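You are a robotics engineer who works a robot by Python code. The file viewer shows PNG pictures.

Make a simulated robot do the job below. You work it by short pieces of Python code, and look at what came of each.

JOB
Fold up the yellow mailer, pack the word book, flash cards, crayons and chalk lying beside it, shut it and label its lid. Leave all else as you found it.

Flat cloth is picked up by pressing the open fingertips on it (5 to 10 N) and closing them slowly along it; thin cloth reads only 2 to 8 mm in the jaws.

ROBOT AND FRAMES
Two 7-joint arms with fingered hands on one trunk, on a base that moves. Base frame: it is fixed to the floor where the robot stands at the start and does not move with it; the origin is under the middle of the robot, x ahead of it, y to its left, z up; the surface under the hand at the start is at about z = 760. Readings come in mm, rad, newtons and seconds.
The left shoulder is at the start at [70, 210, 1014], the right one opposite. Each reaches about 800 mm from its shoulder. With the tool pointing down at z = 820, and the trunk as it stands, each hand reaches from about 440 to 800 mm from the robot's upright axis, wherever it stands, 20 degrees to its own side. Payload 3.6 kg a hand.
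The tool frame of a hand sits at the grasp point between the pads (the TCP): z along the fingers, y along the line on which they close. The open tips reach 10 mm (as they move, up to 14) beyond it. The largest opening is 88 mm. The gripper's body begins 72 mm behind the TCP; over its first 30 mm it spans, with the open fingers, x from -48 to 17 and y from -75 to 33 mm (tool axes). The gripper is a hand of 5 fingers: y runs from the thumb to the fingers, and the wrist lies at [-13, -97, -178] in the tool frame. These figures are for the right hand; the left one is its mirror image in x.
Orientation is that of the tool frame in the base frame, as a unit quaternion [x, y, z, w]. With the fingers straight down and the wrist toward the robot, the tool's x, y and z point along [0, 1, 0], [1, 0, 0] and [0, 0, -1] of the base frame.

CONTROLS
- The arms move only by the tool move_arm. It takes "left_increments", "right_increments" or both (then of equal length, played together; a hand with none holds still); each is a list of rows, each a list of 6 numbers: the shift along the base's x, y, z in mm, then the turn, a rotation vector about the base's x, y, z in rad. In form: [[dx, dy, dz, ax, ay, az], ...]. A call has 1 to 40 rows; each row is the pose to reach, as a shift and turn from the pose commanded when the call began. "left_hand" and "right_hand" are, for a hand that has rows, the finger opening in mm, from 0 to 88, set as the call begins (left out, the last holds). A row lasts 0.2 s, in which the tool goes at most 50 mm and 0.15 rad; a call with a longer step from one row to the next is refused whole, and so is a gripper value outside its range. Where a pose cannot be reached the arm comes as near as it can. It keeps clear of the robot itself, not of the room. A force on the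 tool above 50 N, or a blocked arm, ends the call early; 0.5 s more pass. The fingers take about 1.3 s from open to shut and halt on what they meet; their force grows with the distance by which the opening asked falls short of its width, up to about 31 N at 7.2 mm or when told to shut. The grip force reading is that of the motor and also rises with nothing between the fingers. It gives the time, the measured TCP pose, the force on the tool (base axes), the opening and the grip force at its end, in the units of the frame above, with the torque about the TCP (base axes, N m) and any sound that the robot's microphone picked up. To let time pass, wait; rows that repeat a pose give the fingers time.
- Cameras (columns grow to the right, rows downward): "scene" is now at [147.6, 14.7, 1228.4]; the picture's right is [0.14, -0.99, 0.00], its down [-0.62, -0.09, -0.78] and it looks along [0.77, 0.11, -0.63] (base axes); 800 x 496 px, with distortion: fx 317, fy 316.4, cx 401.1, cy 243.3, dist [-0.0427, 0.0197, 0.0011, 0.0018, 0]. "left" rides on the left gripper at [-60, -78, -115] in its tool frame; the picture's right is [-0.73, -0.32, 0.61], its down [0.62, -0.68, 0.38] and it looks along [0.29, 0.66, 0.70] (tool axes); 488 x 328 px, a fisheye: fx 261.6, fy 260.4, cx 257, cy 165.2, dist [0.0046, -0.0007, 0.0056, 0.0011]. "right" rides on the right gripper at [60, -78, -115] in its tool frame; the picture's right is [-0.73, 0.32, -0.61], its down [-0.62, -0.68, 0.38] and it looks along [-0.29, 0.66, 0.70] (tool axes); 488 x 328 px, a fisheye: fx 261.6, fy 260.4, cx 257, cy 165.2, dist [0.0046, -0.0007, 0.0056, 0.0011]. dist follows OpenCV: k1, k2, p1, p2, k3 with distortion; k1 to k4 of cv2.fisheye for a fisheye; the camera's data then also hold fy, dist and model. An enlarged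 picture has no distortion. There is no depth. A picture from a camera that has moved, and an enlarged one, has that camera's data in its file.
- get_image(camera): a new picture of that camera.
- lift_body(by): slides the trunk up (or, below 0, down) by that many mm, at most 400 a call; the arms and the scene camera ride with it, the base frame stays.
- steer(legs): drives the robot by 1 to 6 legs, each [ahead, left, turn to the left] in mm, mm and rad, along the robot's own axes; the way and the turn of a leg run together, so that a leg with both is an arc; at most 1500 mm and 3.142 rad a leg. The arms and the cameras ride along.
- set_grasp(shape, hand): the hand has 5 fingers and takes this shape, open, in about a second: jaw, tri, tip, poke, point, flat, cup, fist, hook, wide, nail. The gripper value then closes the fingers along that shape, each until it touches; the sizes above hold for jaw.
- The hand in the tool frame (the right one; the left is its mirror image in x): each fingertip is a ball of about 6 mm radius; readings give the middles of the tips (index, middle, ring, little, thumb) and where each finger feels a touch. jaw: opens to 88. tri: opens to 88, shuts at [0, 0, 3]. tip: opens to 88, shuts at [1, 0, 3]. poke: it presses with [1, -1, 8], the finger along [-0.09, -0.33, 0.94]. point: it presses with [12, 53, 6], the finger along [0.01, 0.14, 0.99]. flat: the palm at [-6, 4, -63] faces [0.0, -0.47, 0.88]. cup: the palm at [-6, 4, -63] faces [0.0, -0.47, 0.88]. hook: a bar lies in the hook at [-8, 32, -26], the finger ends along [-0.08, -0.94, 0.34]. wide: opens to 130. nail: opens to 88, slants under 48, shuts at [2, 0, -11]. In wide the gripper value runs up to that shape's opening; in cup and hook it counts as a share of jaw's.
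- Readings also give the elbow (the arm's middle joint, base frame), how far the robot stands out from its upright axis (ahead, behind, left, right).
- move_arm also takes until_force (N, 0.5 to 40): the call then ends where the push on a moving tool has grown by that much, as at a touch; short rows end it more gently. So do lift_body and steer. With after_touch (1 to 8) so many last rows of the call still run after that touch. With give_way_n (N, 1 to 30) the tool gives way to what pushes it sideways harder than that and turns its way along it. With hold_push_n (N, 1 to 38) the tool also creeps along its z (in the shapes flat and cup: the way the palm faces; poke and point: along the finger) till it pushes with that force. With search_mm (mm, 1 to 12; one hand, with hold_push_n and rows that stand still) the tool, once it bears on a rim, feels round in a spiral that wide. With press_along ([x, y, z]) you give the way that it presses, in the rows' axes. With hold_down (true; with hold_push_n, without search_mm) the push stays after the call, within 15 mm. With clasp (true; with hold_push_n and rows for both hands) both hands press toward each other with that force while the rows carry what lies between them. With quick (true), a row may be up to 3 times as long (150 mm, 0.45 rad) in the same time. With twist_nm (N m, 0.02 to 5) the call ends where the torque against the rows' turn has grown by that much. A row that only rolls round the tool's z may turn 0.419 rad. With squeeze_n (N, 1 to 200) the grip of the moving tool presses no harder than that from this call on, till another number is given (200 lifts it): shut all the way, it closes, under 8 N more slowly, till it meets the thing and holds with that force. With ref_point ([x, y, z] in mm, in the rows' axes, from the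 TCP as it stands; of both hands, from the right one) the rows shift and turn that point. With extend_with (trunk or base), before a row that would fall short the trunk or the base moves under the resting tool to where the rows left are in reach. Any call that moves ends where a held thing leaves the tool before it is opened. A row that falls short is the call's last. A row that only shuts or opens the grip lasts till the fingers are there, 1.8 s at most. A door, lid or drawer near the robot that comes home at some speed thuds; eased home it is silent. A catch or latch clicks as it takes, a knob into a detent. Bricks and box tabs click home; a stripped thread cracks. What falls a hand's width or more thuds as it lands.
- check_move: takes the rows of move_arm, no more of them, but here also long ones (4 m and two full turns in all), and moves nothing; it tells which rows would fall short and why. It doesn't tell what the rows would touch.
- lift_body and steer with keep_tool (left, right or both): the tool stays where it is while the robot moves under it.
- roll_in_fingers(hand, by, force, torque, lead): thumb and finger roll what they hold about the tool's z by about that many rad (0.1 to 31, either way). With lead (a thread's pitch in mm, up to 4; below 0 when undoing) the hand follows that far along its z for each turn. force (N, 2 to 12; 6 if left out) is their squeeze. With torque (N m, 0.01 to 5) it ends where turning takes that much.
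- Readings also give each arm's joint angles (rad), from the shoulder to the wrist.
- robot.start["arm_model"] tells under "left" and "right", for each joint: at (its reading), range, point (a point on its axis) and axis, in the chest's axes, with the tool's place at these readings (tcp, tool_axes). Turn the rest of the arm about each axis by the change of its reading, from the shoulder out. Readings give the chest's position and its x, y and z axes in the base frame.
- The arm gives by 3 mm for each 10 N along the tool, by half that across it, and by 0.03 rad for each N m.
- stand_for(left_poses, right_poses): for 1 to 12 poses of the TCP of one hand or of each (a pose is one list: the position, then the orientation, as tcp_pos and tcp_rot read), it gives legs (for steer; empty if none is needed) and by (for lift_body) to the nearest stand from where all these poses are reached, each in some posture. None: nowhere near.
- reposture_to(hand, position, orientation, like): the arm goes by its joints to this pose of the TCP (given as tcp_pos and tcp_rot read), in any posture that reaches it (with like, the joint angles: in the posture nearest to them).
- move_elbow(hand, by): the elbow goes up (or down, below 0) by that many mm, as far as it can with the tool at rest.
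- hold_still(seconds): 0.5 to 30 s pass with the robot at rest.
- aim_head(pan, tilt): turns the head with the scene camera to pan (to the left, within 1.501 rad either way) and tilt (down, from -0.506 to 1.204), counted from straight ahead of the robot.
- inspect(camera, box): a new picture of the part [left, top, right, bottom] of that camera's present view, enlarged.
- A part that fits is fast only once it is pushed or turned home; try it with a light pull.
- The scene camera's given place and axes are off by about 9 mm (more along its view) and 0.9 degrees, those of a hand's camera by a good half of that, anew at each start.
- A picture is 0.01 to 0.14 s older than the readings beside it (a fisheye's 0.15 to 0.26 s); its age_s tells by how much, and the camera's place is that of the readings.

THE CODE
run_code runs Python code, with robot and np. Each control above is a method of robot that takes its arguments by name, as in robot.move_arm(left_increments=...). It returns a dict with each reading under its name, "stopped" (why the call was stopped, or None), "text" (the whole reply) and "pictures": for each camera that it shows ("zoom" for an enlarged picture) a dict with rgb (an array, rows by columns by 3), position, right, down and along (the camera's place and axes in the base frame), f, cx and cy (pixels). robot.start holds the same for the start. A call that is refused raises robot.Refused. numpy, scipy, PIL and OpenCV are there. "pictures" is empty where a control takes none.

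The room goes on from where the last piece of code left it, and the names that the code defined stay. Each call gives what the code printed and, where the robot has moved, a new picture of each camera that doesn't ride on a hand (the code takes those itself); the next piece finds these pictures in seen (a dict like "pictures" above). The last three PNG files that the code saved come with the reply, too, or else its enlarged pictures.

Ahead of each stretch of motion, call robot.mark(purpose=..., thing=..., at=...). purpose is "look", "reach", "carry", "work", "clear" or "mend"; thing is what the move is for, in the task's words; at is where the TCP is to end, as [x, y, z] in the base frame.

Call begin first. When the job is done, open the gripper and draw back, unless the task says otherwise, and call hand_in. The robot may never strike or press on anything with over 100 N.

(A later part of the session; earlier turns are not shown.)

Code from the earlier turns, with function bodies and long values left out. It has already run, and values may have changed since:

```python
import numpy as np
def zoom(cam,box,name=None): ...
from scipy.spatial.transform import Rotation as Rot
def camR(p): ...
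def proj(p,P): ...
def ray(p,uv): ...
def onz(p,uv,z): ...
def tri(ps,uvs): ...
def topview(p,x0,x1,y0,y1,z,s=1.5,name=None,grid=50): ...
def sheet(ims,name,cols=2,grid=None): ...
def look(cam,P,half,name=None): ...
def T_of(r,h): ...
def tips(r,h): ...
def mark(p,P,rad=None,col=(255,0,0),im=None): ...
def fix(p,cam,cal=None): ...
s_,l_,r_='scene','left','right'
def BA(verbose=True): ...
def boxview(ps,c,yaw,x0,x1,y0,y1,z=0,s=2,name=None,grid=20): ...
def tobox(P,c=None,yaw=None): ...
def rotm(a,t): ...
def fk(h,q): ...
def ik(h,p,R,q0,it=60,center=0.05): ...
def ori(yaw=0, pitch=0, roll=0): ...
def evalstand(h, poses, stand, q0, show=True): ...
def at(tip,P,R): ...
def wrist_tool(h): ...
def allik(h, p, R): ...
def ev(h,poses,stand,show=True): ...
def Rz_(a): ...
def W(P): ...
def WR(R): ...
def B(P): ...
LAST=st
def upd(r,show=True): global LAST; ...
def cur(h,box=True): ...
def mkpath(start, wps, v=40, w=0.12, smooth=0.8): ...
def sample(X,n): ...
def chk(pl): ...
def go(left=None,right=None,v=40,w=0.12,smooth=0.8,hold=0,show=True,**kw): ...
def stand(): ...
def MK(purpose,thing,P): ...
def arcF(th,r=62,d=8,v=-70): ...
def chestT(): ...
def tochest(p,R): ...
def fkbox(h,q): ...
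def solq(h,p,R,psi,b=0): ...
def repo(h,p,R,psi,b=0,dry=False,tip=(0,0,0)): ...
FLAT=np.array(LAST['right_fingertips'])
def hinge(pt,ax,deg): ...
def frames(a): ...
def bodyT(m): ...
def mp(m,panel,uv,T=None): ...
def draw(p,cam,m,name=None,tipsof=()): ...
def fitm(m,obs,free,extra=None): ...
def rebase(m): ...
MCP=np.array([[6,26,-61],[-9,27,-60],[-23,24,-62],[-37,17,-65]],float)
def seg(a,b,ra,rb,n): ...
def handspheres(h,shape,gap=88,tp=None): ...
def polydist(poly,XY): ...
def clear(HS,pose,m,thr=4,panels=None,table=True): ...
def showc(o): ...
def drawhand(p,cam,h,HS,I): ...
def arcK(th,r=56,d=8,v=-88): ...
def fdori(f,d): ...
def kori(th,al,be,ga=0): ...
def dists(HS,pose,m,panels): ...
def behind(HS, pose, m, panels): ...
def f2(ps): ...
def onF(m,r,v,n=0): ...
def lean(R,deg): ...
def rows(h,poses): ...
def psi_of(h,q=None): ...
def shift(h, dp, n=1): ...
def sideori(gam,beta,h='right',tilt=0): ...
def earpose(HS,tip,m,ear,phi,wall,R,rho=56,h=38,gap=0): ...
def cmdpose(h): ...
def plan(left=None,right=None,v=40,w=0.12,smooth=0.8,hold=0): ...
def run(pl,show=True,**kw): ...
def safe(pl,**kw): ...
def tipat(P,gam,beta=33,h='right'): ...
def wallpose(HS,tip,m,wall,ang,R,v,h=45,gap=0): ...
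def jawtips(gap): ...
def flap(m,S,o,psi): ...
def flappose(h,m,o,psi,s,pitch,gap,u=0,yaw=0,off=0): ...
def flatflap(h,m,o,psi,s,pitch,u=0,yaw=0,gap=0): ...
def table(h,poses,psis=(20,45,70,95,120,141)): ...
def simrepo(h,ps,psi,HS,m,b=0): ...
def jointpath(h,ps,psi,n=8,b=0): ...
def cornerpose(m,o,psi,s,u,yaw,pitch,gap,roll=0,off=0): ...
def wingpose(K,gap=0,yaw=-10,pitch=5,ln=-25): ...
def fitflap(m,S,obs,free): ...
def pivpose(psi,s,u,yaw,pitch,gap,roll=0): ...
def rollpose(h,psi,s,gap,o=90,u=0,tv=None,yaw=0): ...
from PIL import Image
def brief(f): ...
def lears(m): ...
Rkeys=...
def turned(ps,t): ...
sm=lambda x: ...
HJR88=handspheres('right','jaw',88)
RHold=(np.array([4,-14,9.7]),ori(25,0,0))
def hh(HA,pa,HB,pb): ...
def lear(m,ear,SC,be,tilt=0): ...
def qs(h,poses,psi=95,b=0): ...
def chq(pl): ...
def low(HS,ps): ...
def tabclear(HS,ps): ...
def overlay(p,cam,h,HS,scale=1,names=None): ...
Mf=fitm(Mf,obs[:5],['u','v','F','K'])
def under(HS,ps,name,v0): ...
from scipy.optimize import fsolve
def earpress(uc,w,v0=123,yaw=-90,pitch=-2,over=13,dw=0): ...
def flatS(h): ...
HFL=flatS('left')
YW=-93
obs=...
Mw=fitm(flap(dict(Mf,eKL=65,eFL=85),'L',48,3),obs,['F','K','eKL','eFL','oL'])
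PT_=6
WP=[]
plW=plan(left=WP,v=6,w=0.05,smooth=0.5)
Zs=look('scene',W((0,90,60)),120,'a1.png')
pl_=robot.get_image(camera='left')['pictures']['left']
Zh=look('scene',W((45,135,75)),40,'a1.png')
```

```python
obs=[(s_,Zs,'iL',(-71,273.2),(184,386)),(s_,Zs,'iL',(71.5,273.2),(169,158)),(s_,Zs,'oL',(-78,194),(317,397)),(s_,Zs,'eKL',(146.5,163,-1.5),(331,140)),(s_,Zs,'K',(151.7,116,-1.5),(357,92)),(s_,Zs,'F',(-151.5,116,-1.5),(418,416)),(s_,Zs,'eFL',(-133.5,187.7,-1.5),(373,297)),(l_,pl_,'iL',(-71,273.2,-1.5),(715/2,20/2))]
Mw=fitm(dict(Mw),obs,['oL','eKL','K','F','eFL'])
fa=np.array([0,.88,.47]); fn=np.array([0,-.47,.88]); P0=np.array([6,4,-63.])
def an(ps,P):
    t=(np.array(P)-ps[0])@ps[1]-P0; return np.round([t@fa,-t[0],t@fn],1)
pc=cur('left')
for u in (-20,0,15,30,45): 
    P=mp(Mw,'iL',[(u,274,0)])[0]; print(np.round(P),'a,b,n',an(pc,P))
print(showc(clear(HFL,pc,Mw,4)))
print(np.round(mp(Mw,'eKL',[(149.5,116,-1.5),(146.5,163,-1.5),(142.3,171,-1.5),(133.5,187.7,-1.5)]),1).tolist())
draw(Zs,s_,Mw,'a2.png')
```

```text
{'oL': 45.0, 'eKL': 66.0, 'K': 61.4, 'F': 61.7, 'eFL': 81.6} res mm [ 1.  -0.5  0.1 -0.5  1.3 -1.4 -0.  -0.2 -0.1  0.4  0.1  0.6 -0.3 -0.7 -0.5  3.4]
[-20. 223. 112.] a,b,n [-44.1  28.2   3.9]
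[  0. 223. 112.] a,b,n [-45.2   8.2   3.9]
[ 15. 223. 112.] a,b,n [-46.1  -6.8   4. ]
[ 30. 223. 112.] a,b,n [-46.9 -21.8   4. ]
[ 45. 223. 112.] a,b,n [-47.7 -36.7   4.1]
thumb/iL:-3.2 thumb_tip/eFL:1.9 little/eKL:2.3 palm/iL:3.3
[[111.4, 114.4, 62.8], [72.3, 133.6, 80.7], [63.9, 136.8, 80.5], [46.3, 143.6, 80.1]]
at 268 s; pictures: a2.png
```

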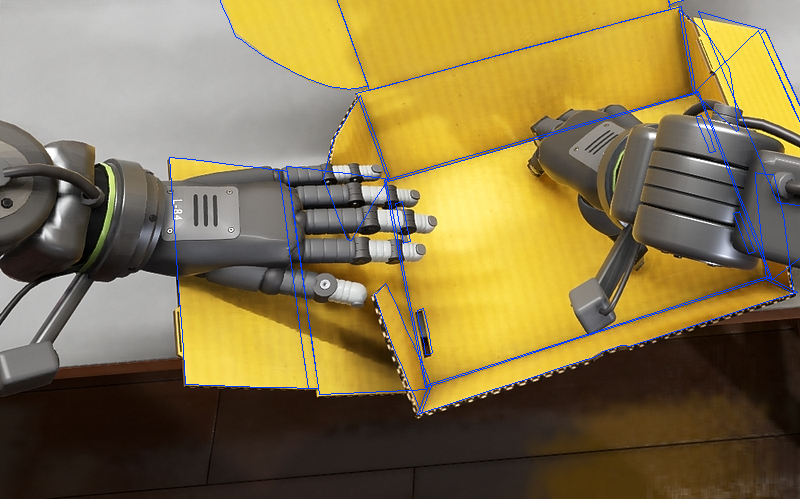

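```python
RT=np.array([28.5,82,-20.5]); IT=np.array([-10.9,80.9,-20.5])
def padpose(P,roll,pitch=-2,yaw=-90,name='ring',over=7):
    R=rotm(np.array([0,1.,0]),np.radians(roll))@ori(yaw,pitch,0); tip=RT if name=='ring' else IT
    ps=at(tip,(P[0],P[1]-over,P[2]),R)
    for i in range(3):
        a=under(HFL,ps,name,P[1]); ps=(ps[0]+[P[0]-a[0],0,P[2]-a[1]],R)
    return ps
def earpt(K,phi,rho=52,h=67.4): return mp(dict(Mw,K=K,eKL=phi),'eKL',[(76.5+h,115.5+rho,-1.5)])[0]
DR=[(61.5,66,6),(61.5,66,-1),(66,74,-1.3),(72,83,-1.3),(78,88,-1.3),(84,90,-1.3),(90,90,-1.5)]
RL_=15
pD=[]
for K,phi,dz in DR:
    P=earpt(K,phi); ps=padpose(P+[0,0,dz],RL_); pD.append(ps)
    mm=flap(dict(Mw,K=K,eKL=phi),'L',47,3)
    print(K,np.round(P,1),np.round(ps[0]),showc(clear(HFL,ps,mm,5)),'idx',under(HFL,ps,'index',120))
ps=pD[-1]; print(np.round(ps[0]+(FLAT*[-1,1,1])@ps[1].T).tolist())
for Fa in (62,70,76,80,84,88,90): print(Fa,showc(clear(HFL,ps,dict(Mw,F=Fa,K=90,eKL=90,eFL=85),8,['eFL','F'])))
pc=cur('left')
WP=[(pc[0]+[3,14,13],pc[1],10),(pD[0][0]+[-6,0,5],pD[0][1],16),(pD[0][0],pD[0][1],8)]+[(a,b,4.5) for a,b in pD[1:]]
plD=plan(left=WP,v=14,w=0.07,smooth=0.5); print(len(plD['left']))
print([showc(clear(HFL,a,flap(Mw,'L',45,3),1.5)) for a in plD['left'][:10]])
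chq(plD)
```

```text
61.5 [ 67.3 135.4  80.4] [ 35. 211.  80.] ring_tip/eKL:3 ring/eKL:4.6 idx None
61.5 [ 67.3 135.4  80.4] [ 35. 211.  73.] ring/eKL:-2.3 ring_tip/eKL:-0.9 idx None
66 [ 58.7 128.6  80.4] [ 26. 204.  72.] ring/eKL:-2.6 ring_tip/eKL:-0.8 idx [20.29 86.47]
72 [ 48.7 120.6  78.6] [ 16. 196.  70.] ring/eKL:-2.7 ring_tip/eKL:-0.7 idx [10.78 86.28]
78 [ 40.1 116.1  75.2] [  8. 192.  67.] ring/eKL:-2.8 ring_tip/eKL:-0.7 idx [ 3.52 85.97]
84 [ 32.3 114.2  71. ] [ -0. 190.  63.] ring/eKL:-3 ring_tip/eKL:-0.7 little_tip/eKL:4.2 idx [-3.85 82.97]
90 [ 24.9 114.2  65.9] [ -8. 190.  58.] ring/eKL:-3.5 ring_tip/eKL:-0.7 little_tip/eKL:3.1 idx [-11.18  77.7 ]
[[-12.0, 108.0, 78.0], [5.0, 100.0, 67.0], [24.0, 107.0, 67.0], [44.0, 125.0, 73.0], [-30.0, 141.0, 103.0]]
62 
70 
76 index/eFL:6.6 index_tip/eFL:7.4
80 index/eFL:7.9
84 
88 
90 
23
['thumb/iL:-2.1 thumb_tip/eFL:0', 'thumb/iL:-3.2', 'thumb/iL:0.5', '', '', '', '', '', 'ring_tip/eKL:1.4', 'ring/eKL:-1.4 ring_tip/eKL:-0.4']
every row is in reach
at 270 s; pictures: scene
```

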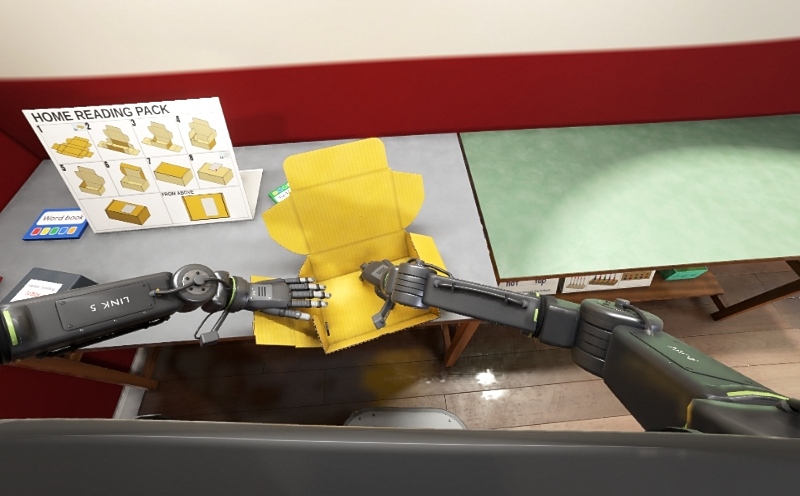

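```python
plD=plan(left=WP[:4],v=16,w=0.08,smooth=0.5); print(len(plD['left']))
MK('mend','mailer back-left ear',pD[1][0])
r=safe(plD)
Zs=look('scene',W((10,110,60)),90,'a1.png')
draw(Zs,s_,Mw,'a2.png',tipsof=('left',))
print(LAST.get('left_touch'))
```

```text
10
t 272.4 stopped: None base [180.1, -302.2, 0.078] chest z 1252.1
  L box [ 34.5 212.   72.4] ypr [-89.9  -1.6 -15. ] F [ 0.9  0.5 -0.8] gap 0.0 grip 0.1 q [0.841, 1.225, -1.475, 1.655, -1.084, 0.843, 1.993]
  R box [  6.  -13.1   8.5] ypr [24.9  1.4 -0.3] F [-1.6 -1.9 19.7] gap 77.7 grip 0.0 q [0.609, 0.316, -1.401, 1.595, 0.255, -0.869, 0.67]
  > right_touch: [-, [-7.7, 53.2, 8.7], -, -, [4.1, -51.1, 7.4]]
  > left joints allow a turn about the tool's z of: [1.571, -0.524]
None
at 273 s; pictures: scene, a1.png, a2.png
```

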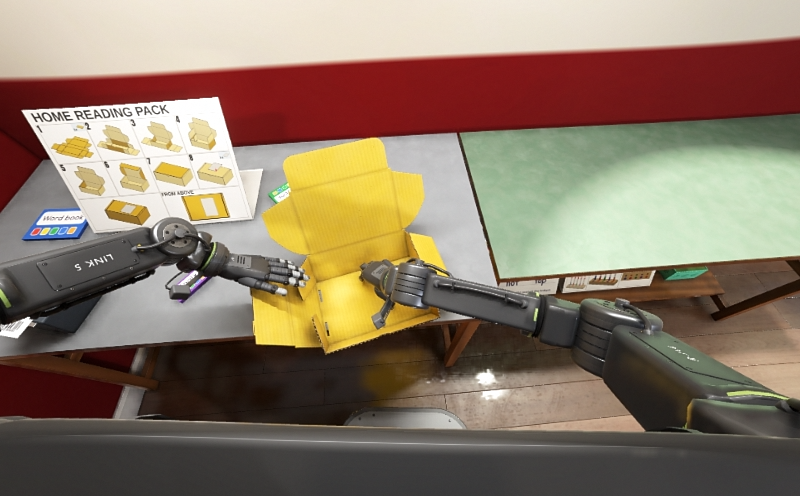

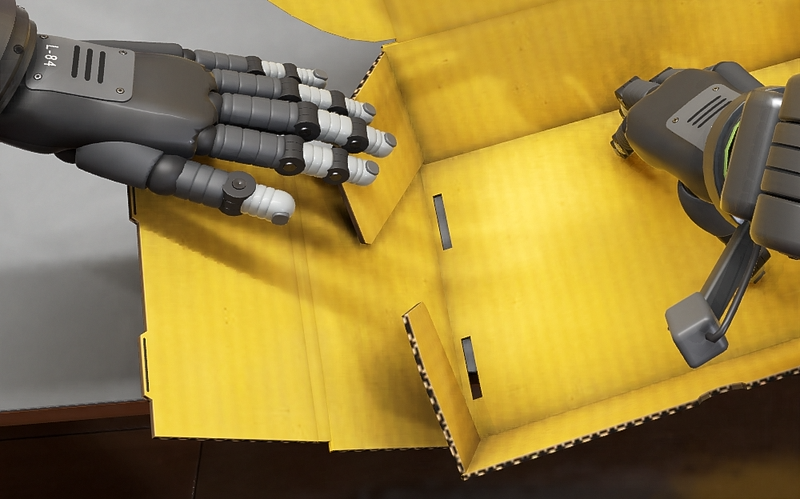

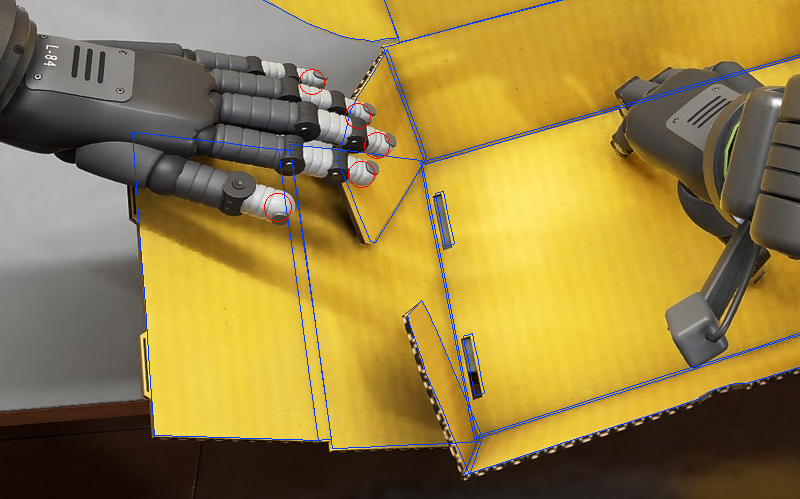

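```python
Zh=look('scene',W((50,150,90)),50,'a1.png')
Zr=robot.get_image(camera='right')['pictures']['right']
draw(Zr,r_,Mw,None,('left',)).resize((976,656)).save('a2.png')
pc=cur('left'); pz=fix(Zs,s_)
def onplane(p,uv,x0,x1):
    o=B(np.array(p['position'])); P=B(onz(p,uv,800.)); d=P-o
    ot=(o-pc[0])@pc[1]; dt=d@pc[1]
    A=np.array(x0,float); Bq=np.array(x1,float); n=np.cross(Bq-A,fn); t=((A-ot)@n)/(dt@n); return ot+t*dt
for nm,uv in (('mcp',(203,139)),('pip',(291,160)),('dip',(338,167)),('tip',(363,174))):
    t=onplane(pz,uv,MCP[0]*[-1,1,1],IT); print(nm,np.round(t,1),'a,n',np.round([(t-P0)@fa,(t-P0)@fn],1))
```

```text
mcp [[ -5.9  24.5 -62.3]] a,n [[18.3]
 [-9. ]]
pip [[ -8.6  54.8 -38.9]] a,n [[56.1]
 [-2.7]]
dip [[-10.1  72.6 -28.4]] a,n [[76.6]
 [-1.8]]
tip [[-10.9  81.7 -20.6]] a,n [[88.3]
 [ 0.8]]
at 275 s; pictures: a1.png, a2.png
```

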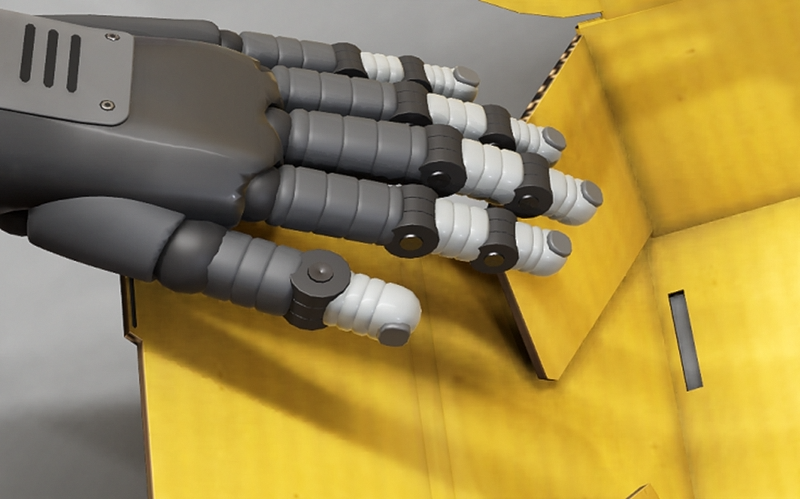

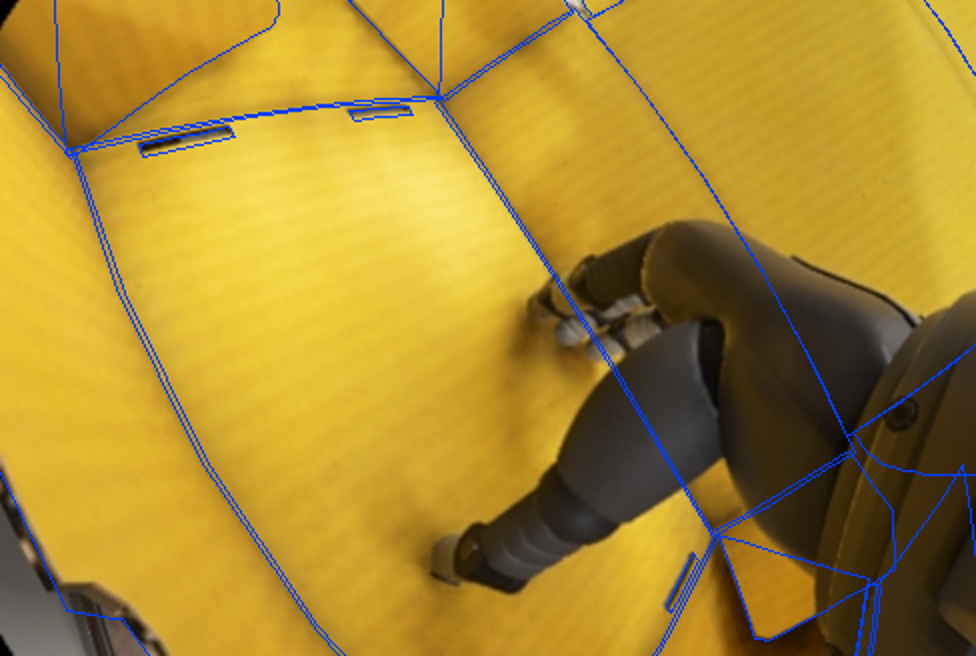

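```python
pc=cur('left')
pl={'left':[(pc[0]+[0,2.5,0],pc[1])]+[(pc[0]+[0,3,-1.2*i],pc[1]) for i in range(1,7)]}
r=safe(pl,until_force=2.5)
print(LAST.get('left_touch'), 'tip',np.round(cur('left')[0]+cur('left')[1]@RT,1))
Zh=look('scene',W((50,150,90)),50,'a1.png')
```

```text
t 278.8 stopped: None base [180.1, -302.2, 0.078] chest z 1252.1
  L box [ 34.  215.   63.4] ypr [-90.1  -1.6 -14.9] F [ 0.2 -0.5  0.9] gap 0.0 grip 0.0 q [0.826, 1.22, -1.473, 1.635, -1.072, 0.838, 1.963]
  R box [  6.  -12.8   8.4] ypr [25.   1.1 -0.3] F [-1.  -2.  19.4] gap 77.3 grip 0.0 q [0.611, 0.316, -1.403, 1.593, 0.26, -0.871, 0.667]
  > left_touch: [-, -, [29.9, 71.7, -26.0], -, -]
  > right_touch: [-, [-7.4, 52.1, 8.5], -, -, [3.3, -52.6, 6.9]]
  > left joints allow a turn about the tool's z of: [1.571, -0.524]
[None, None, [29.9, 71.7, -26.0], None, None] tip [ 66.1 132.4  73.6]
at 279 s; pictures: scene, a1.png
```

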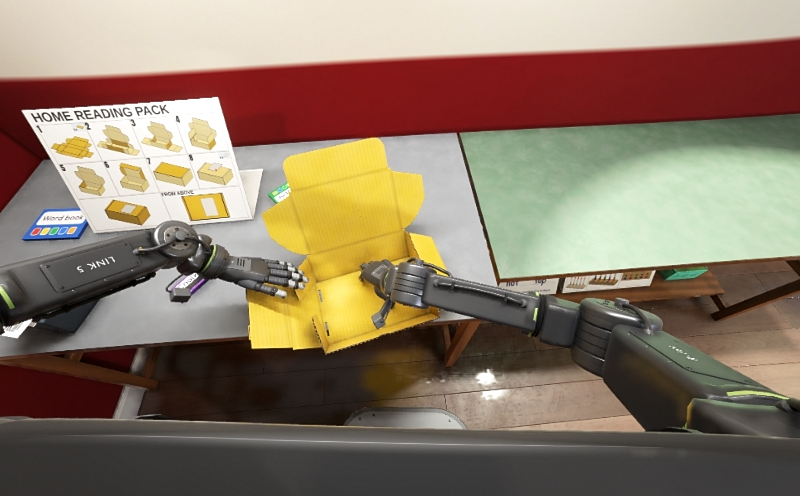

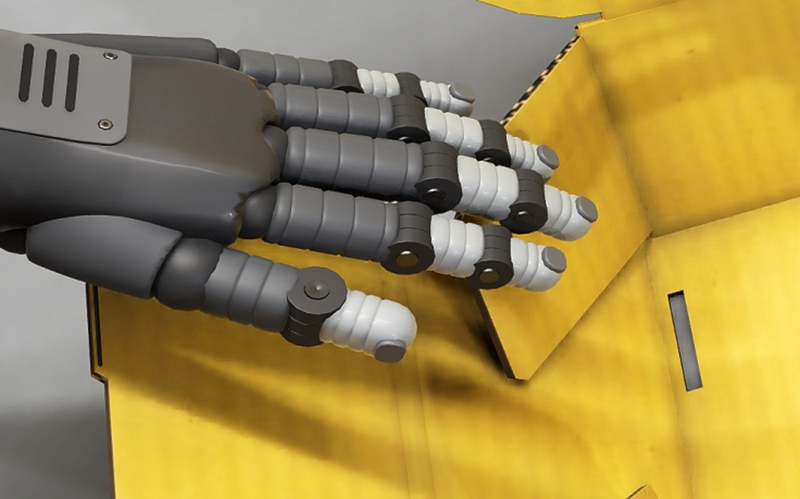

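```python
WT=np.array([[-5,73,-11],[9,74,-10],[23,73,-13],[36,66,-27],[0,-71,-12.]])
def twopt(Pt,Pi,ln,tt,ti):
    # orientation that puts thumb tip tt on Pt and index tip ti toward Pi, leaned by ln
    def f(x):
        R=ori(x[0],x[1],0)@(ori(0,0,0).T@lean(ori(0,0,0),ln)); d=R@(ti-tt); e=np.array(Pi,float)-Pt
        return (d/np.linalg.norm(d)-e/np.linalg.norm(e))[1:]
    x=fsolve(f,[0,0]); R=ori(x[0],x[1],0)@(ori(0,0,0).T@lean(ori(0,0,0),ln))
    return at(tt,Pt,R),x
keys=[]
for Pt,Pi in (((-125,108,62),(15,135,108)),((-86,110,62),(50,143,100)),((-86,110,62),(52,128,88)),((-86,110,62),(55,112,86)),((-86,110,62),(25,112,72))):
    ps,x=twopt(np.array(Pt,float),Pi,-35,WT[4],WT[0]); keys.append(ps); print(np.round(ps[0]),np.round(x))
for st in (stand(),(-408,59,-19,560),(-470,59,-19,490),(-470,59,-8,490),(-500,59,-8,490),(-480,90,-5,490),(-480,30,-5,470),(-510,40,-5,440)):
    a=ev('left',keys,st,False); b=ev('right',Rkeys[:3]+[RHold],st,False)
    print(np.round(st),'L-',np.round(a[:,0]*100).astype(int),'L+',np.round(a[:,1]*100).astype(int),'R',np.round(b[:,0]*100).astype(int))
```

```text
[-54. 117.  73.] [13. 17.]
[-16. 122.  70.] [16. 14.]
[-14. 115.  64.] [ 9. 10.]
[-14. 106.  63.] [3. 9.]
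[-14. 107.  58.] [3. 4.]
[-408.   58.  -19.  490.] L- [31 34 35 37 37] L+ [31 34 35 37 32] R [64 43 15 65]
[-408   59  -19  560] L- [59 62 62 64 64] L+ [59 62 58 56 46] R [  65   37 -100   64]
[-470   59  -19  490] L- [38 44 46 49 50] L+ [38 37 27 30 23] R [  50   25 -100   60]
[-470   59   -8  490] L- [46 53 56 59 60] L+ [42 27 18 21 15] R [62 37  8 71]
[-500   59   -8  490] L- [52 61 64 67 69] L+ [35 21 13 19 15] R [ 54  29 -16  76]
[-480   90   -5  490] L- [53 61 64 67 69] L+ [36 22  9 11  5] R [59 30 -2 75]
[-480   30   -5  470] L- [41 50 54 57 59] L+ [34 20 16 21 20] R [66 43 19 66]
[-510   40   -5  440] L- [39 49 53 57 59] L+ [19  6  5 16 16] R [58 35 11 68]
at 279 s; pictures: none, as the robot has not moved
```

```python
pc=cur('left')
pre=(keys[0][0]+[0,22,48],keys[0][1])
Rs=Rot.from_matrix([pc[1],pre[1]]); print('angle',np.degrees((Rs[1]*Rs[0].inv()).magnitude()))
WP=[(pc[0]+[-4,-4,26],pc[1],14),((pc[0]+pre[0])/2+[0,0,36],Rs.mean().as_matrix(),24),pre]
pl=plan(left=WP,v=24,w=0.13,smooth=0.7); print(len(pl['left']))
Mw=flap(dict(Mw,eKL=60),'L',44,3)
print([showc(clear(HFL,a,Mw,6)) for a in pl['left']]); print(min(hh(HFL,a,HJR88,RHold) for a in pl['left']))
chq({'left':pl['left']+keys})
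MK('mend','mailer front and back walls',pre[0])
r=safe(pl)
r=robot.set_grasp(shape='wide',hand='left'); upd(r)
print(LAST['left_fingertips'],psi_of('left'))
Zs=look('scene',W((0,110,60)),120,'a1.png')
draw(Zs,s_,Mw,'a2.png',tipsof=('left',))
pl_=robot.get_image(camera='left')['pictures']['left']; draw(pl_,l_,Mw,None,('left',)).resize((976,656)).save('a3.png')
```

```text
angle 103.20750665393216
18
['ring/eKL:-4.5 ring_tip/eKL:0.1 middle/eKL:4.2', 'ring/eKL:4.5 ring_tip/eKL:5.4', '', '', '', '', '', '', '', '', '', '', '', '', '', '', '', '']
(105, 'middle_tip', 'index')
every row is in reach
t 285.4 stopped: None base [180.1, -302.2, 0.078] chest z 1251.8
  L box [-53.2 136.8 121.4] ypr [  1.3  20.2 -33.7] F [0.6 0.5 0.3] gap 0.0 grip 0.0 q [0.429, 1.159, -1.773, 2.393, -0.869, -1.417, 2.56]
  R box [  6.1 -13.    8.3] ypr [25.1  1.2 -0.3] F [ 0.6 -1.4 19.8] gap 77.1 grip 0.0 q [0.613, 0.316, -1.403, 1.593, 0.264, -0.869, 0.663]
  > right_touch: [-, [-8.6, 51.3, 8.9], -, -, [4.3, -52.7, 7.7]]
  > left joints allow a turn about the tool's z of: [2.094, -1.047]
t 286.4 stopped: None base [180.1, -302.2, 0.078] chest z 1251.8
  L box [-53.6 136.7 121.5] ypr [  1.   20.4 -33.7] F [-0.8  0.1 -0.1] gap 108.9 grip 0.1 q [0.431, 1.159, -1.773, 2.393, -0.871, -1.415, 2.56]
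  R box [  5.6 -13.1   8.7] ypr [25.   1.7 -0.3] F [-1.9 -2.6 19.2] gap 77.5 grip 0.2 q [0.609, 0.319, -1.403, 1.597, 0.253, -0.864, 0.667]
  > right_touch: [-, [-8.1, 53.1, 9.5], -, -, [3.5, -51.8, 7.1]]
[[-4.6, 70.5, -12.7], [9.1, 72.1, -10.7], [24.1, 71.3, -15.0], [39.7, 65.9, -32.9], [-8.9, -63.6, -7.5]] (99, '-')
at 287 s; pictures: scene, a1.png, a2.png, a3.png
```

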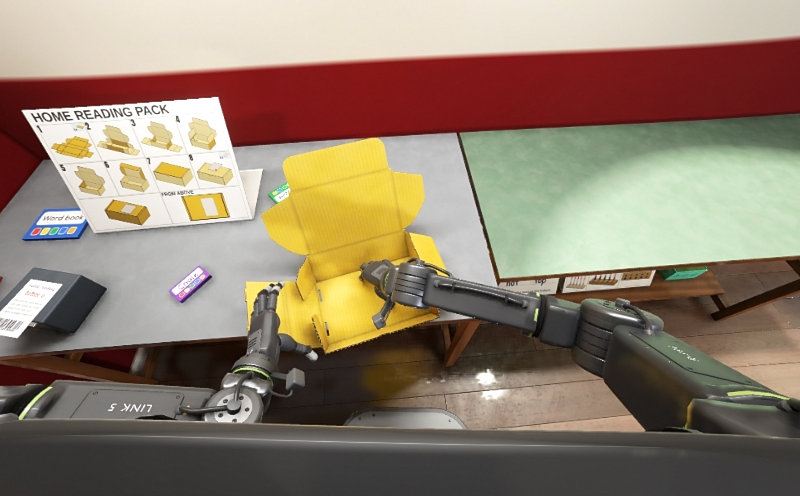

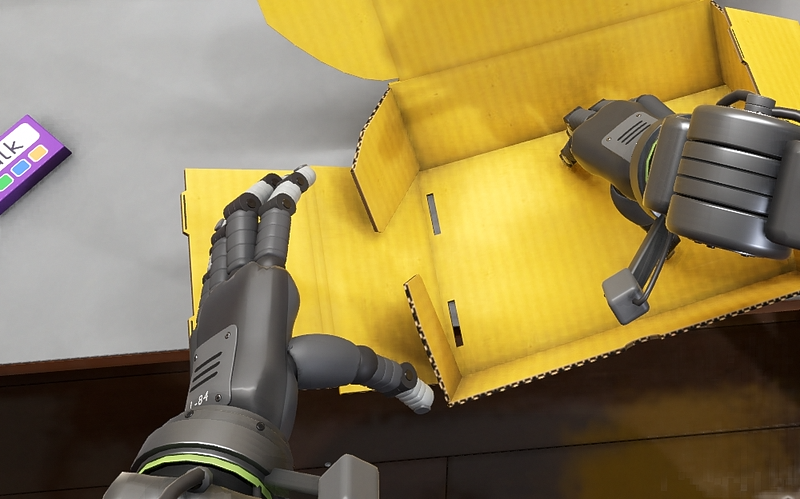

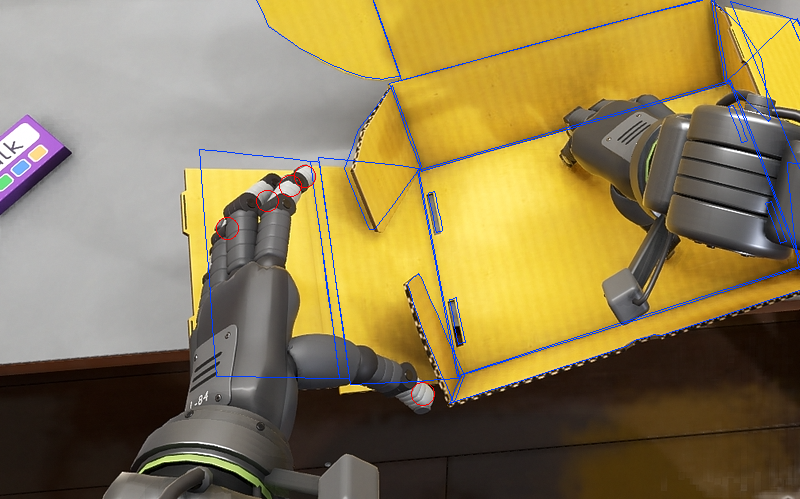

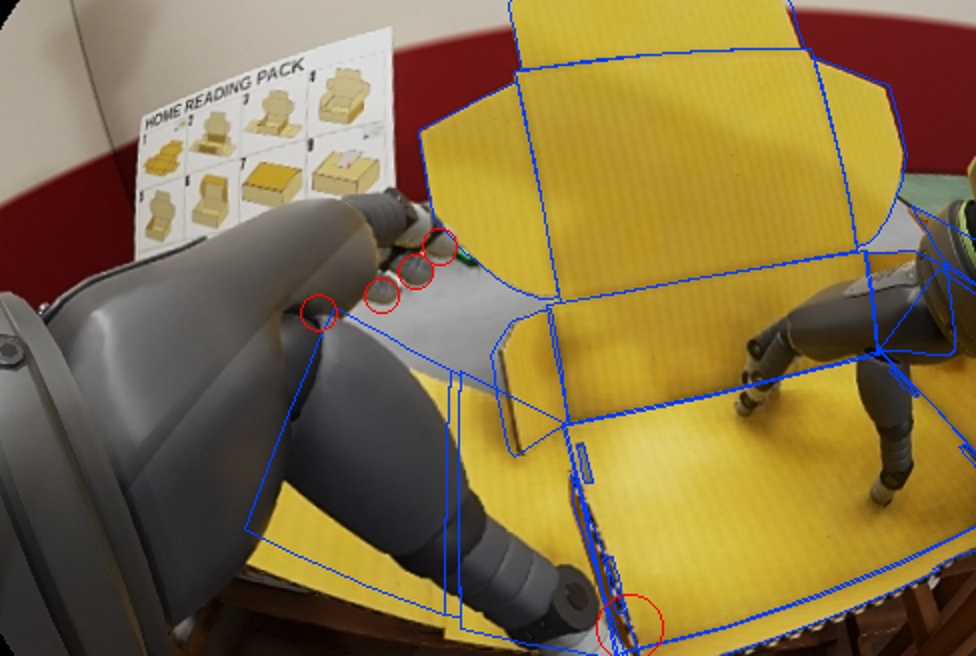

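```python
r=robot.hold_still(seconds=0.5); upd(r)
print(LAST['left_fingertips'])
obs=[(s_,Zs,'iL',(71.5,273.2),(185,169)),(s_,Zs,'oL',(-78,194),(341,392)),(s_,Zs,'eKL',(133.5,187.7,-1.5),(351,171)),(s_,Zs,'eKL',(81,187,-1.5),(377,231)),(s_,Zs,'K',(151.7,116,-1.5),(389,84)),(s_,Zs,'F',(-151.5,116,-1.5),(450,405)),(s_,Zs,'eFL',(-133.5,187.7,-1.5),(405,285)),(l_,pl_,'eKL',(133.5,187.7,-1.5),(501/2,350/2)),(l_,pl_,'eKL',(81,187,-1.5),(519/2,453/2)),(s_,Zs,'base',(40.5,111.75),(433.5,214)),(s_,Zs,'base',(-40.5,111.75),(455,323))]
Mw=fitm(dict(Mw),obs,['oL','eKL','K','F','eFL','u','v'])
print(np.round(mp(Mw,'eKL',[(149.5,116,-1.5),(146.5,163,-1.5),(133.5,187.7,-1.5),(80,187,-1.5)]),1).tolist())
print(np.round(mp(Mw,'eFL',[(-149.5,116,-1.5),(-146.5,163,-1.5),(-133.5,187.7,-1.5),(-80,187,-1.5)]),1).tolist())
Zs=look('scene',W((0,130,60)),130,'a1.png')
draw(Zs,s_,Mw,'a2.png',tipsof=('left',))
print(np.round(B(tips(LAST,'left'))))
```

```text
t 289.5 stopped: None base [180.1, -302.2, 0.078] chest z 1251.8
  L box [-53.5 136.9 121.5] ypr [  1.1  20.4 -33.6] F [ 0.6 -0.1  0.6] gap 129.7 grip 0.0 q [0.431, 1.161, -1.773, 2.393, -0.871, -1.415, 2.56]
  R box [  5.9 -13.    8.8] ypr [25.   1.7 -0.3] F [-1.7 -1.9 20.7] gap 77.5 grip 0.1 q [0.607, 0.318, -1.401, 1.597, 0.251, -0.864, 0.668]
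  > left_mean force: [0.43, -0.5, -0.15]
  > right_mean force: [-0.4, -2.19, 20.05]
  > right_touch: [-, [-7.7, 53.8, 10.0], -, -, [4.0, -51.8, 7.1]]
[[-4.9, 69.4, -11.4], [9.1, 71.0, -11.3], [23.5, 71.9, -14.8], [38.7, 65.7, -33.0], [0.3, -70.4, -13.3]]
{'oL': 36.2, 'eKL': 66.1, 'K': 60.2, 'F': 62.7, 'eFL': 82.4, 'u': -0.5, 'v': -0.2} res mm [ 0.1 -0.2  0.2  1.   0.5 -1.9  0.5  0.5 -0.6 -0.8 -0.9  0.5 -0.1 -0.3 -0.9  1.1  0.1  1.3  0.5 -0.4  0.7 -0.3]
[[111.9, 115.5, 62.1], [73.2, 134.5, 80.8], [47.1, 144.5, 80.8], [21.1, 144.2, 34.0]]
[[-110.0, 115.3, 63.6], [-67.2, 121.6, 82.3], [-39.5, 124.8, 81.9], [-15.6, 124.7, 34.1]]
[[   7.  153.  153.]
 [   9.  165.  146.]
 [   8.  179.  141.]
 [  -5.  200.  145.]
 [-124.  129.  111.]]
at 290 s; pictures: scene, a1.png, a2.png
```

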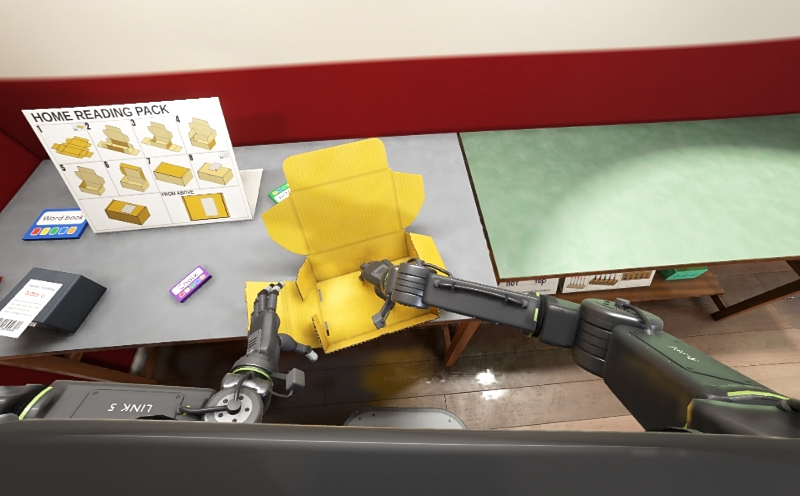

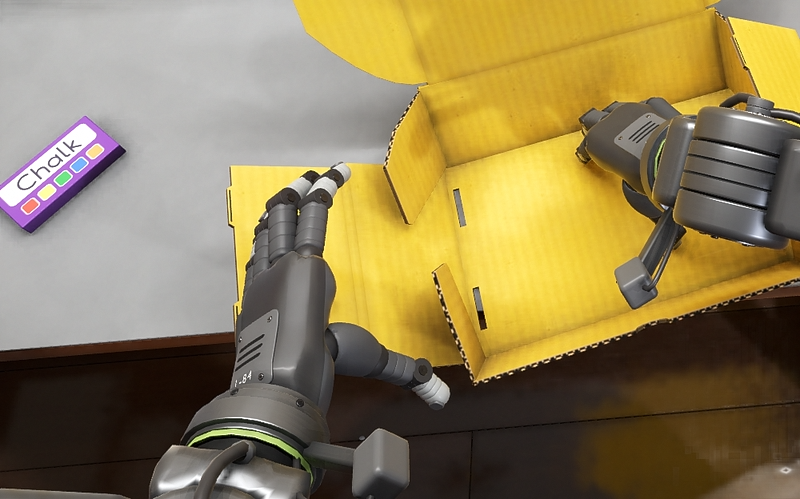

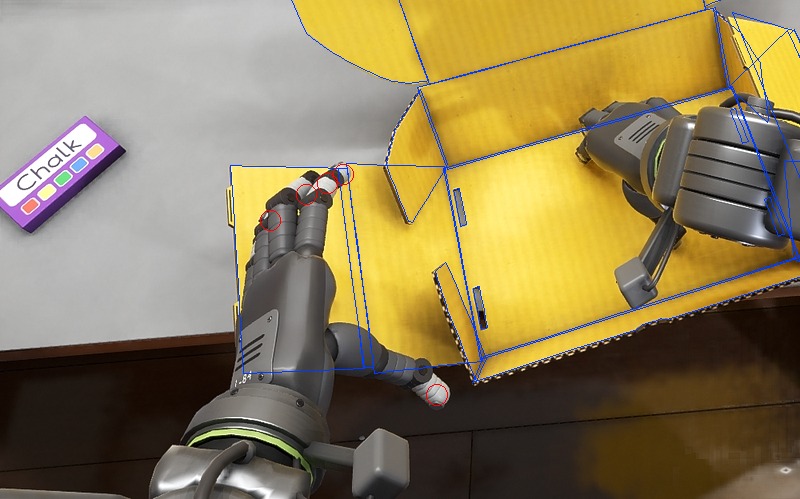

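```python
WT=np.array(LAST['left_fingertips'],float); WT=np.array([[-5,70,-11.7],[9.1,71.3,-11],[23.5,71.5,-14.8],[38.7,65.7,-33],[0.2,-70.4,-13.2]])
JT=np.array([[-5.5,49.4,1.5],[8.7,50.4,2.8],[22.5,49.6,0.5],[36.2,48.2,-16],[0.3,-50.4,1.1]])
def wtips(g):
    k=(g-88)/42; tp=JT+(WT-JT)*k; tp=tp.copy(); tp[:,2]+=1.6*4*k*(1-k)*(k>=0); return tp
def HW(g): return handspheres('left','jaw',88,wtips(g)*[-1,1,1])
LN=ori(0,0,0).T@lean(ori(0,0,0),-35)
def notch(K,phi,dz,yaw,pitch,g=130,dv=-4.5,rho=60):
    P=mp(dict(Mw,K=K,eKL=phi),'eKL',[(76.5+70-(rho-47)*13/24.7,115.5+rho,-1.5)])[0]
    return at(wtips(g)[0],P+[0,dv,5.5+dz],ori(yaw,pitch,0)@LN),P
SC=[(60.2,66,14,0,0,-5.5),(60.2,66,-1.5,0,-1,-5),(66,74,-1.5,0,-1,-4.5),(72,82,-1.5,1,-2,-4),(78,87,-1.5,1,-2,-4),(84,89,-1.5,1,-2,-4),(90,90,-1,1,2,-4)]
pN=[]
for K,phi,dz,yw,pt,dv in SC:
    ps,P=notch(K,phi,dz,yw,pt,130,dv); pN.append(ps)
    print(K,np.round(P,1),np.round(ps[0]),'thumb',np.round(ps[0]+ps[1]@WT[4]),showc(clear(HW(130),ps,dict(Mw,K=K,eKL=phi),5)),hh(HW(130),ps,HJR88,RHold))
chq({'left':pN})
```

```text
60.2 [ 59.9 139.7  80.5] [-10. 132.  88.] thumb [-81. 139.  98.] middle_tip/eKL:3.7 (108, 'thumb_tip', 'cam')
60.2 [ 59.9 139.7  80.5] [-10. 132.  73.] thumb [-81. 140.  85.] index_tip/eKL:-2.1 middle_tip/eKL:-1 index/eKL:2.9 middle/eKL:3.7 (112, 'thumb_tip', 'cam')
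66 [ 49.  131.8  79.7] [-21. 125.  72.] thumb [-91. 132.  84.] index_tip/eKL:-2.4 middle_tip/eKL:-0.8 index/eKL:3 middle/eKL:4.6 (105, 'thumb_tip', 'cam')
72 [ 39.  123.6  76.9] [-31. 116.  71.] thumb [-101.  122.   84.] index_tip/eKL:-2.8 middle_tip/eKL:-0.6 index/eKL:3.1 (95, 'thumb_tip', 'cam')
78 [ 30.6 118.4  72.7] [-40. 111.  67.] thumb [-110.  117.   80.] index_tip/eKL:-2.8 middle_tip/eKL:-0.8 index/eKL:2.9 (92, 'thumb_tip', 'cam')
84 [ 23.  116.3  67.6] [-47. 108.  62.] thumb [-117.  115.   75.] index_tip/eKL:-2.9 middle_tip/eKL:-0.8 index/eKL:2.7 thumb_tip/F:2.9 thumb_tip/eFL:4.9 (92, 'index_tip', 'index')
90 [ 16.  115.3  61.7] [-53. 107.  51.] thumb [-124.  114.   60.] index_tip/eKL:-2.7 middle_tip/eKL:-0.8 thumb/F:1.8 index/eKL:2.9 thumb/eFL:3.4 (89, 'cam', 'cam')
every row is in reach
at 292 s; pictures: scene
```

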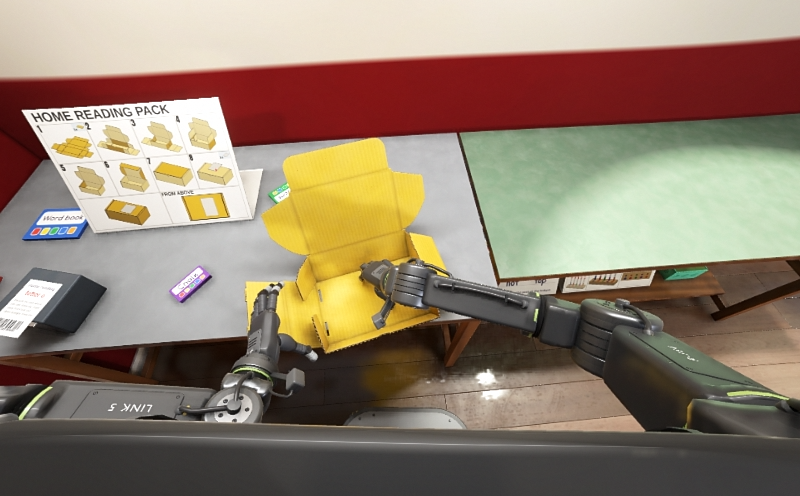

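```python
pl=plan(left=[(pN[0][0]+[-6,0,8],pN[0][1],22),(pN[0][0],pN[0][1],10),(pN[1][0],pN[1][1],5)],v=20,w=0.09,smooth=0.5); print(len(pl['left']))
print([showc(clear(HW(130),a,Mw,3)) for a in pl['left']])
MK('mend','mailer back-left ear',pN[1][0])
r=safe(pl)
print(np.round(B(tips(LAST,'left')),1))
Zs=look('scene',W((30,130,70)),60,'a1.png')
Zl=look('left',W((55,138,75)),45,'a2.png')
```

```text
10
['', '', '', '', '', '', 'middle_tip/eKL:0.4', 'middle_tip/eKL:-2 index_tip/eKL:2.8', 'index_tip/eKL:-1.3 middle_tip/eKL:-1.3', 'index_tip/eKL:-2.2 middle_tip/eKL:-0.9 index/eKL:2.9']
t 294.2 stopped: None base [180.1, -302.2, 0.078] chest z 1252.0
  L box [-12.3 131.7  74.4] ypr [  0.6  -0.9 -35.1] F [-0.1 -0.1 -0.3] gap 129.7 grip 0.0 q [0.538, 1.26, -1.6, 2.203, -0.459, -0.744, 2.505]
  R box [  6.  -12.8   8.9] ypr [25.   1.6 -0.3] F [-1.5 -1.  19.9] gap 77.5 grip 0.1 q [0.607, 0.318, -1.401, 1.597, 0.253, -0.866, 0.67]
  > right_touch: [-, [-6.8, 52.7, 9.8], -, -, [4.7, -52.0, 6.9]]
  > left joints allow a turn about the tool's z of: [0.698, -1.571]
[[ 57.3 134.3  85.6]
 [ 58.8 145.7  77.5]
 [ 59.6 159.5  72. ]
 [ 53.4 182.4  78.3]
 [-82.5 139.4  86. ]]
at 295 s; pictures: scene, a1.png, a2.png
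```

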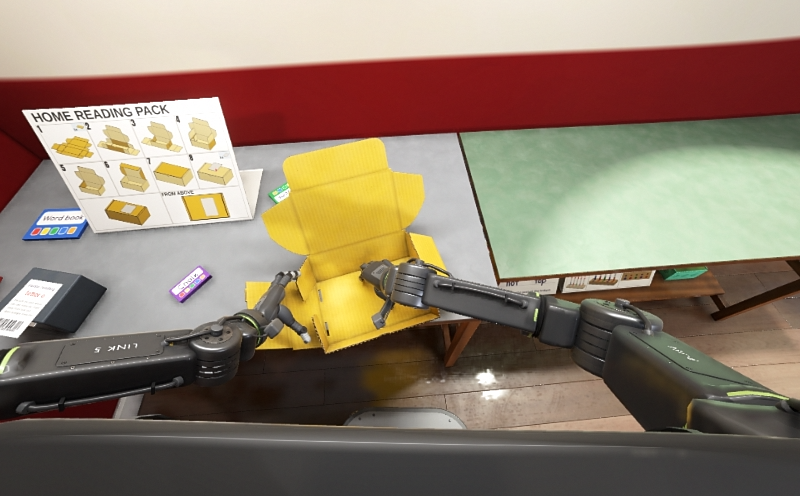

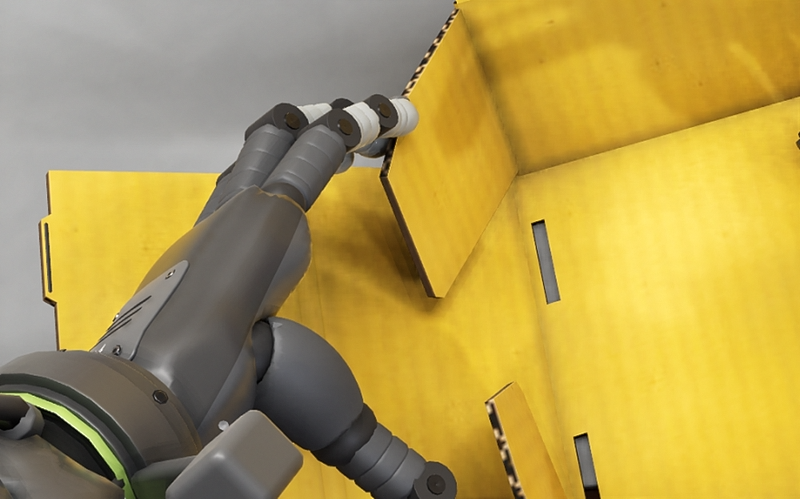

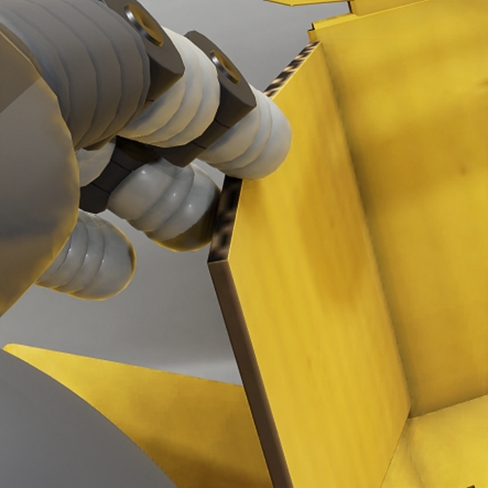

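```python
pc=cur('left')
off=np.array([-1.5,0,-1.0])
SC=[(60.2,66,-2,0.5,-1,-5),(63,70,-1.5,0.5,-1,-4.5),(66,74,-1.5,0.5,-1,-4.5),(69,78,-1.5,1,-1.5,-4),(72,82,-1.5,1,-2,-4),(75,85,-1.5,1.5,-2,-4),(78,87,-1.5,2,-2,-4)]
rowsL=[]
for K,phi,dz,yw,pt,dv in SC:
    ps,P=notch(K,phi,dz,yw,pt,130,dv); rowsL.append((ps[0]+off,ps[1]))
r=safe({'left':[rowsL[0]]+rowsL})
print(np.round(B(tips(LAST,'left')),1))
Zs=look('scene',W((0,100,60)),120,'a1.png')
draw(Zs,s_,dict(Mw,K=78,eKL=87),'a2.png',tipsof=('left',))
Zl=look('left',W((30,118,70)),45,'a3.png')
```

```text
t 298.9 stopped: None base [180.1, -302.2, 0.078] chest z 1251.7
  L box [-40.  110.9  67.8] ypr [  2.9  -1.9 -34.7] F [-3.  -0.2  4.6] gap 129.7 grip 0.1 q [0.482, 1.176, -1.611, 2.241, -0.468, -0.892, 2.484]
  R box [  5.6 -12.8   8.9] ypr [24.9  1.7 -0.2] F [-0.4 -0.9 19. ] gap 77.5 grip 0.0 q [0.607, 0.316, -1.401, 1.595, 0.251, -0.867, 0.67]
  > left_touch: [[-1.2, 74.2, -8.5], -, -, -, -]
  > right_touch: [-, [-8.3, 52.9, 10.2], -, -, [4.2, -52.3, 7.0]]
  > left joints allow a turn about the tool's z of: [1.047, -1.222]
[[  28.8  114.4   78.6]
 [  30.6  127.    70. ]
 [  30.9  140.8   64.6]
 [  24.1  163.5   71.1]
 [-110.3  116.5   80.5]]
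at 300 s; pictures: scene, a1.png, a2.png, a3.png
```

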